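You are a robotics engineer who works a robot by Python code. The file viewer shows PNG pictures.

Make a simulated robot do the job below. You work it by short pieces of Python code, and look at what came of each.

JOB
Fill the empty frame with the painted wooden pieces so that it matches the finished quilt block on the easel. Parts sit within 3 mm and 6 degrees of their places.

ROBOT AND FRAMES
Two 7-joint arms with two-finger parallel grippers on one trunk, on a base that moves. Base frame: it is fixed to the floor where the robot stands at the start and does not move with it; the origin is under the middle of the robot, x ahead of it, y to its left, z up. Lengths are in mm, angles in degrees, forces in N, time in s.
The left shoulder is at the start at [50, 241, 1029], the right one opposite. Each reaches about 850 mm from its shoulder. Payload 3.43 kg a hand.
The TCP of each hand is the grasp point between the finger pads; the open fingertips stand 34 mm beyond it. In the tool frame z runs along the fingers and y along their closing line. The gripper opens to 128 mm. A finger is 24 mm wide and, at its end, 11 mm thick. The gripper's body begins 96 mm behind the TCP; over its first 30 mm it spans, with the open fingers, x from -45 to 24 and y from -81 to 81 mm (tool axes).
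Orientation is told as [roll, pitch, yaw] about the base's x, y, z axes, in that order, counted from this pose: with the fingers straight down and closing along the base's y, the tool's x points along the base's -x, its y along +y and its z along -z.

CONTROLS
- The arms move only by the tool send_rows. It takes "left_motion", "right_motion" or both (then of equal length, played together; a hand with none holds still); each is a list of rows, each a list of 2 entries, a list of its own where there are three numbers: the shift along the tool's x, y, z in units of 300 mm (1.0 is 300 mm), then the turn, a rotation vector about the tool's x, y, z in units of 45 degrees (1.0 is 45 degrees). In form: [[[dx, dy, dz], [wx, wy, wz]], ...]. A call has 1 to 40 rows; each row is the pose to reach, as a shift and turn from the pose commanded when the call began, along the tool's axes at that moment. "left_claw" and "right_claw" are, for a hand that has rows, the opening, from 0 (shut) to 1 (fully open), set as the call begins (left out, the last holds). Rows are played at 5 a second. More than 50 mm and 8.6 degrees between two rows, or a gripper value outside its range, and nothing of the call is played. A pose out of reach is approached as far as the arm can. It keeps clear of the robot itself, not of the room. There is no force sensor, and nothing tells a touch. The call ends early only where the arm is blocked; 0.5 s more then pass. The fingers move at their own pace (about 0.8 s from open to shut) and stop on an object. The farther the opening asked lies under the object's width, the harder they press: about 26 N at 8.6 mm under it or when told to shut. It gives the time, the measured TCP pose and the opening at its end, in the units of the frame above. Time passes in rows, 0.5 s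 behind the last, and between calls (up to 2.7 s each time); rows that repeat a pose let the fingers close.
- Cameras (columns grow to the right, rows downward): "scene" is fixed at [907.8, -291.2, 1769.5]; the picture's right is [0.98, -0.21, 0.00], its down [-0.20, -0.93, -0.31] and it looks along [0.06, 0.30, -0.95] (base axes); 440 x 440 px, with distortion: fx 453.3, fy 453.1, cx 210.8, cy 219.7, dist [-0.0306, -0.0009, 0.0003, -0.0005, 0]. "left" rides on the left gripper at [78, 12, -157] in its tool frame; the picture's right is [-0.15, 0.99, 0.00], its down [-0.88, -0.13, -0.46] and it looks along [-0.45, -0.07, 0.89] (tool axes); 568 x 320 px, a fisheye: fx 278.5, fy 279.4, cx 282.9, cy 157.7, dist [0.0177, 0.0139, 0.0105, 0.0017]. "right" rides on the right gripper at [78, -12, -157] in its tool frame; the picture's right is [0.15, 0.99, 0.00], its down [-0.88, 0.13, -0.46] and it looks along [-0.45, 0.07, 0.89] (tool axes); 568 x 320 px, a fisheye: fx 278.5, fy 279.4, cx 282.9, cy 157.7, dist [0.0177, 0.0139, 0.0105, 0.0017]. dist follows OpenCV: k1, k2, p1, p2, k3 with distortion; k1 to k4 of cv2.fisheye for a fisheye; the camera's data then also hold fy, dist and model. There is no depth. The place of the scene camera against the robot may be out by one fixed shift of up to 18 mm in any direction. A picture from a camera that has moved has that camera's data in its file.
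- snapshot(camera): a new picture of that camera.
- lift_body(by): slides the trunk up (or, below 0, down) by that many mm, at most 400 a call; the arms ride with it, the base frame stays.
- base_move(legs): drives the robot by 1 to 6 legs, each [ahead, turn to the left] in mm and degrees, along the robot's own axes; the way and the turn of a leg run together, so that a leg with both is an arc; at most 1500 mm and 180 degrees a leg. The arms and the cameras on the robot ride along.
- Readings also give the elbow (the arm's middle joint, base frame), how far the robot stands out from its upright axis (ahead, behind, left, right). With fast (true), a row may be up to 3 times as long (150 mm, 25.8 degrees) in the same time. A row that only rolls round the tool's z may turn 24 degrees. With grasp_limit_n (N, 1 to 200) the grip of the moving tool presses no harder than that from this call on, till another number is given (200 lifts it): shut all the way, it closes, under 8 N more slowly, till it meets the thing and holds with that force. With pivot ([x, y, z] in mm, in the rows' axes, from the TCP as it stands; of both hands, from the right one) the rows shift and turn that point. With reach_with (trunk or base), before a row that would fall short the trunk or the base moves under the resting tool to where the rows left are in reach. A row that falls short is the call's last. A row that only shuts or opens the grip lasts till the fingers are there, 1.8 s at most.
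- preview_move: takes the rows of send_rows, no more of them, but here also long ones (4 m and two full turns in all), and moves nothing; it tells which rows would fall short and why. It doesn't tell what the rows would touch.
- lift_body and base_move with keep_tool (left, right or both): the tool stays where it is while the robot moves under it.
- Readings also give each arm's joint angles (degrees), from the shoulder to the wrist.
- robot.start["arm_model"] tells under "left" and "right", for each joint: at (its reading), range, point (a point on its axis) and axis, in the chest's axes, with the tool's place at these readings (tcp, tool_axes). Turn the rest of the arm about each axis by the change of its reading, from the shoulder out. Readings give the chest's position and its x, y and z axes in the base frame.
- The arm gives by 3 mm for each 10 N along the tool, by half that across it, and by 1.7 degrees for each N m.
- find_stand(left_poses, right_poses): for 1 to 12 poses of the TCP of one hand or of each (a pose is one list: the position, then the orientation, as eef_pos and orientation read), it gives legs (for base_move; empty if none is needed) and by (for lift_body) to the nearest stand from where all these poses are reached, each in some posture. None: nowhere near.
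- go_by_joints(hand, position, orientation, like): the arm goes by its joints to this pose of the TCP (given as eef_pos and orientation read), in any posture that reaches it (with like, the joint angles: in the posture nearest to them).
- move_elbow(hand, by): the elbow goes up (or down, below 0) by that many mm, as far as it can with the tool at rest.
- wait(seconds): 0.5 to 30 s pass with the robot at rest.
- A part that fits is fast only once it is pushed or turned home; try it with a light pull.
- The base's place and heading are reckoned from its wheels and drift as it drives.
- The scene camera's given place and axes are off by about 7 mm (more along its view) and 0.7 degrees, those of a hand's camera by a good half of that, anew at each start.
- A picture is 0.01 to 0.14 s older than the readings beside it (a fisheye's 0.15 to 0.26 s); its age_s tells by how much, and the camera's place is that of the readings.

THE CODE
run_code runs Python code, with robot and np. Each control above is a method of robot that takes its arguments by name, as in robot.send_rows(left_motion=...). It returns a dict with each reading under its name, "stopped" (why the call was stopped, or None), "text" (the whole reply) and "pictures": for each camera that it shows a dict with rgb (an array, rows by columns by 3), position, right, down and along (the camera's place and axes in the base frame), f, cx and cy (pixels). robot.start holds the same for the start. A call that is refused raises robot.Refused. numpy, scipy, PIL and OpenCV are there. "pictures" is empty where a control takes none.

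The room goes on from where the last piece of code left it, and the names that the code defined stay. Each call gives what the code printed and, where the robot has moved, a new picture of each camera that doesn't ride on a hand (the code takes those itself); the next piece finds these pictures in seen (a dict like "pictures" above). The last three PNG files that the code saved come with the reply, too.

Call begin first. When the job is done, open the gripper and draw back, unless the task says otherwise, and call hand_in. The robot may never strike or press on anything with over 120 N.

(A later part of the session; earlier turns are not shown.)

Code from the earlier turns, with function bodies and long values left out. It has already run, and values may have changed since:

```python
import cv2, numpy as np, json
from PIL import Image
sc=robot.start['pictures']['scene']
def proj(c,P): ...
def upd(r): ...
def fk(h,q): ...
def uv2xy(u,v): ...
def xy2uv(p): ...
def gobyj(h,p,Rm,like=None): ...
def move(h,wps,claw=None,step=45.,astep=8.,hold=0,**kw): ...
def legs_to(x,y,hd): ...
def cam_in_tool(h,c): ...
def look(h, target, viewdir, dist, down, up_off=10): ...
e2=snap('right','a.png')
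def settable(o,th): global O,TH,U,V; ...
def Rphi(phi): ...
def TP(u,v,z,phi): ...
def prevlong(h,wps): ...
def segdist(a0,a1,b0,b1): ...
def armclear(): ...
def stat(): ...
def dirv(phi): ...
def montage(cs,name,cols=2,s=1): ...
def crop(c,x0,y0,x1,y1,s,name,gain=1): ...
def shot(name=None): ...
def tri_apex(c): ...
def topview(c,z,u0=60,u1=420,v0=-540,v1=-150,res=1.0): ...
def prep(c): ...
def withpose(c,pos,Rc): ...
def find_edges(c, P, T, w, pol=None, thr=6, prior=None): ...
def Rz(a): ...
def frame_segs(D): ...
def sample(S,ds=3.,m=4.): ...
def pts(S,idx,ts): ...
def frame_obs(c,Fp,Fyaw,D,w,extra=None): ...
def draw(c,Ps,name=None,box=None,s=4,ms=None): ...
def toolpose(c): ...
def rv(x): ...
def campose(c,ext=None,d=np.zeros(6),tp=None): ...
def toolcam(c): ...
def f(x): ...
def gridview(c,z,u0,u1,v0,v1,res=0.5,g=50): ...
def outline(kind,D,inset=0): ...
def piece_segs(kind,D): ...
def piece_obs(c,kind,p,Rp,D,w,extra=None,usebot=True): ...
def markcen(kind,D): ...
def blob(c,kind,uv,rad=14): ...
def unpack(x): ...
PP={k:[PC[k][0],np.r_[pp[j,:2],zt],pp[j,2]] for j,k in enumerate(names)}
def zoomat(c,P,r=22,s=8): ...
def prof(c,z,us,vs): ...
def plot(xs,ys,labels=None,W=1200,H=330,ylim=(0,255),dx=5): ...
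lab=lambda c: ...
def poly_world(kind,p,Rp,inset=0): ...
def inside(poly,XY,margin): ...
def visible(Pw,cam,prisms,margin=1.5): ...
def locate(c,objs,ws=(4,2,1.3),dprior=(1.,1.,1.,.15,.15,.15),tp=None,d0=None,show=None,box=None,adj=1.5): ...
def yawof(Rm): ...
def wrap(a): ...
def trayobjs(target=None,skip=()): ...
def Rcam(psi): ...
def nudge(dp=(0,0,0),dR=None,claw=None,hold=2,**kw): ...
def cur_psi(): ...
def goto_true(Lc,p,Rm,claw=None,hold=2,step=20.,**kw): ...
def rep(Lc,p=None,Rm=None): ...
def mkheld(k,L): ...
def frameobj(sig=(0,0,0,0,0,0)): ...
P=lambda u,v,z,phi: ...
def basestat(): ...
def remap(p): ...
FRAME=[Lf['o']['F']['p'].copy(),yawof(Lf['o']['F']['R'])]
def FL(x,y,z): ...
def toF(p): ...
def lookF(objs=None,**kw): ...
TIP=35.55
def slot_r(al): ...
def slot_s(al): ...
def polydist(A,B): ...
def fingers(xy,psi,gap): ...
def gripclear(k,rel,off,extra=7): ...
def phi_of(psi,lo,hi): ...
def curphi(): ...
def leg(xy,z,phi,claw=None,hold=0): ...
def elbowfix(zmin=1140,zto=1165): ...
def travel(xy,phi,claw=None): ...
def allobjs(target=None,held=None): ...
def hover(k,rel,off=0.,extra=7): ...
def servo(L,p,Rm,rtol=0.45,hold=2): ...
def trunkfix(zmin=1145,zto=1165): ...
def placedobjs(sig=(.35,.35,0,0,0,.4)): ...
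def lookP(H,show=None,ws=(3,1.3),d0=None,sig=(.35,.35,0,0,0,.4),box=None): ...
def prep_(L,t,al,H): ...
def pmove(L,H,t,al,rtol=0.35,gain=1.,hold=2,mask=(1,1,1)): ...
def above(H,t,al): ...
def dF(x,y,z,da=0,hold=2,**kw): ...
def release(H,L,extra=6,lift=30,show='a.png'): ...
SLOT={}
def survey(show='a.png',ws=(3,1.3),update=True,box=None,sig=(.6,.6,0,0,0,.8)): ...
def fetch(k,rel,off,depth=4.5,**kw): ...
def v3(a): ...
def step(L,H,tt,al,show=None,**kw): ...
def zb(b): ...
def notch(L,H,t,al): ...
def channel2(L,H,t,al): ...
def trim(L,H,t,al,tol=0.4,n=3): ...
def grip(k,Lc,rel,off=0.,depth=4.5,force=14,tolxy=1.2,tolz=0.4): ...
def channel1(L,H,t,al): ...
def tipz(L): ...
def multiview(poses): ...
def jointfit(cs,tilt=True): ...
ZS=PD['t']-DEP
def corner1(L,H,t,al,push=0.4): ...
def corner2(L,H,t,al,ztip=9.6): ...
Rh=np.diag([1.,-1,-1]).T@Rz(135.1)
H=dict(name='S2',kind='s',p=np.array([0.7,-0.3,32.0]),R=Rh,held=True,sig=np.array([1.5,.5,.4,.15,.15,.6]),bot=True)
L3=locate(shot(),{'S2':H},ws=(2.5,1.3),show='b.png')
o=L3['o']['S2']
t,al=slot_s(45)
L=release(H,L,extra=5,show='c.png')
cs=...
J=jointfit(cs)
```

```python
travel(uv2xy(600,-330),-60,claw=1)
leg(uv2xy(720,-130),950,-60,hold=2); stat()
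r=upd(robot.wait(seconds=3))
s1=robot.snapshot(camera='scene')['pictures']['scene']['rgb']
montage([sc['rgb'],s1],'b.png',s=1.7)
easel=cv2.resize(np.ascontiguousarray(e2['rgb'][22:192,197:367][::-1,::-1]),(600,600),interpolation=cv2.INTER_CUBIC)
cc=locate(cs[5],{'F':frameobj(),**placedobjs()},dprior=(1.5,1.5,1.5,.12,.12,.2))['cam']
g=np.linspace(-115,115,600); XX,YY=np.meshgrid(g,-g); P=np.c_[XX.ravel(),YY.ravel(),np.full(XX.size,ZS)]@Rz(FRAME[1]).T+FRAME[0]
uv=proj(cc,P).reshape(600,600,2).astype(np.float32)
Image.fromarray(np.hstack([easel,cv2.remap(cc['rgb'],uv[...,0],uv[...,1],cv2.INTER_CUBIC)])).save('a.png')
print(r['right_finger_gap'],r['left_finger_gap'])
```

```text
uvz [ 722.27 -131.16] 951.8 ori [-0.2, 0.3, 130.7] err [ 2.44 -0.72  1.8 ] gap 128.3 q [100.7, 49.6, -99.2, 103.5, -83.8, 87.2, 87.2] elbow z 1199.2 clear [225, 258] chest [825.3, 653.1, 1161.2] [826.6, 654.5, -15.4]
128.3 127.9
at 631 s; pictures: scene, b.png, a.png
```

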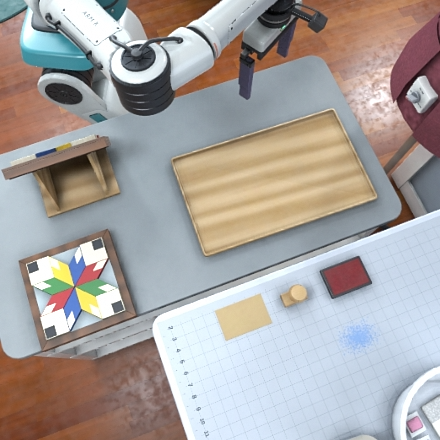

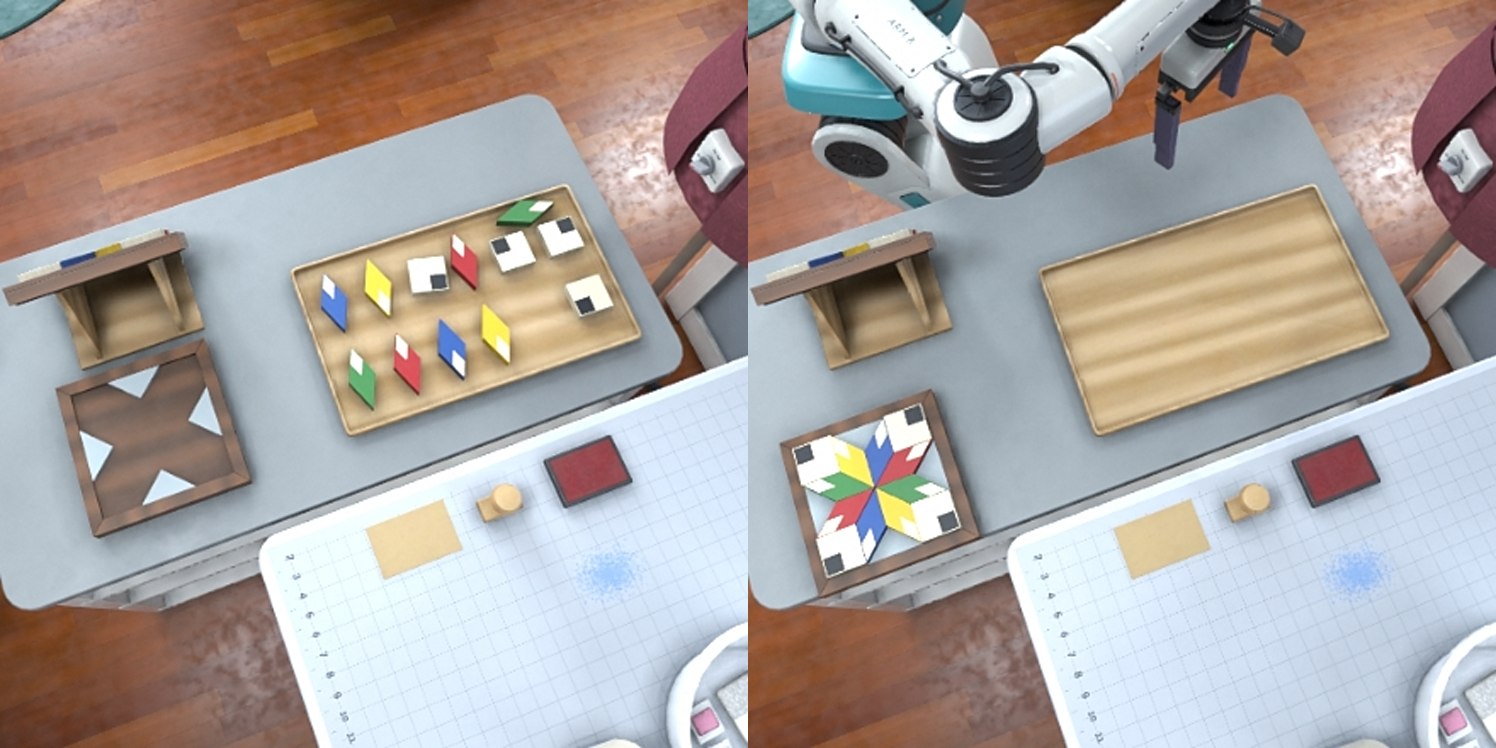

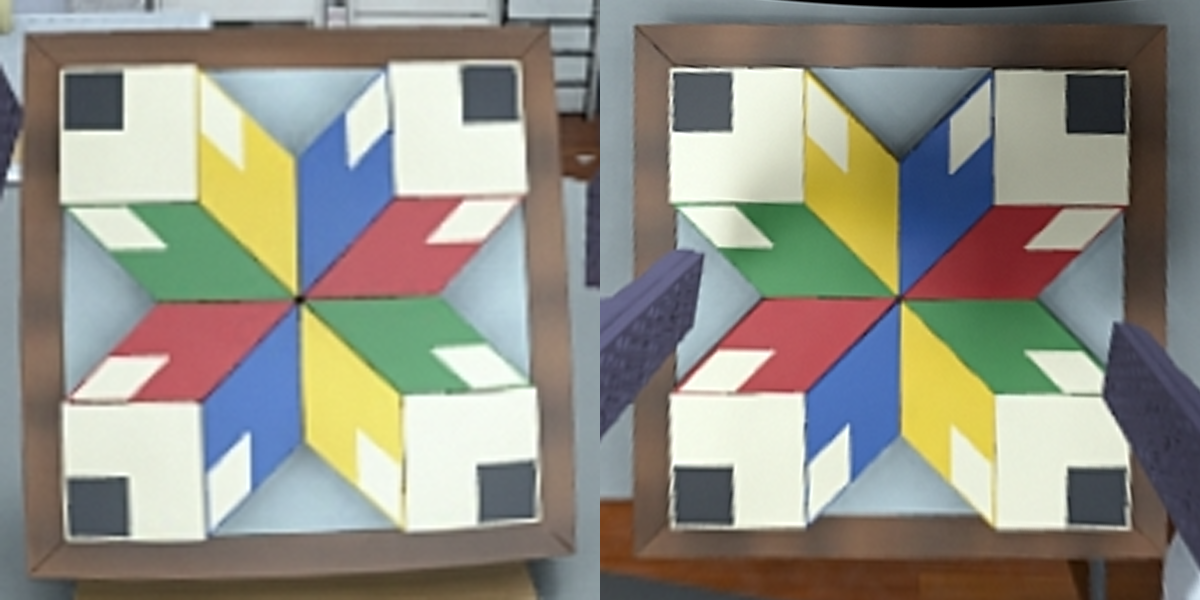

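Request:
hand_in()

```text
Handed in.
```

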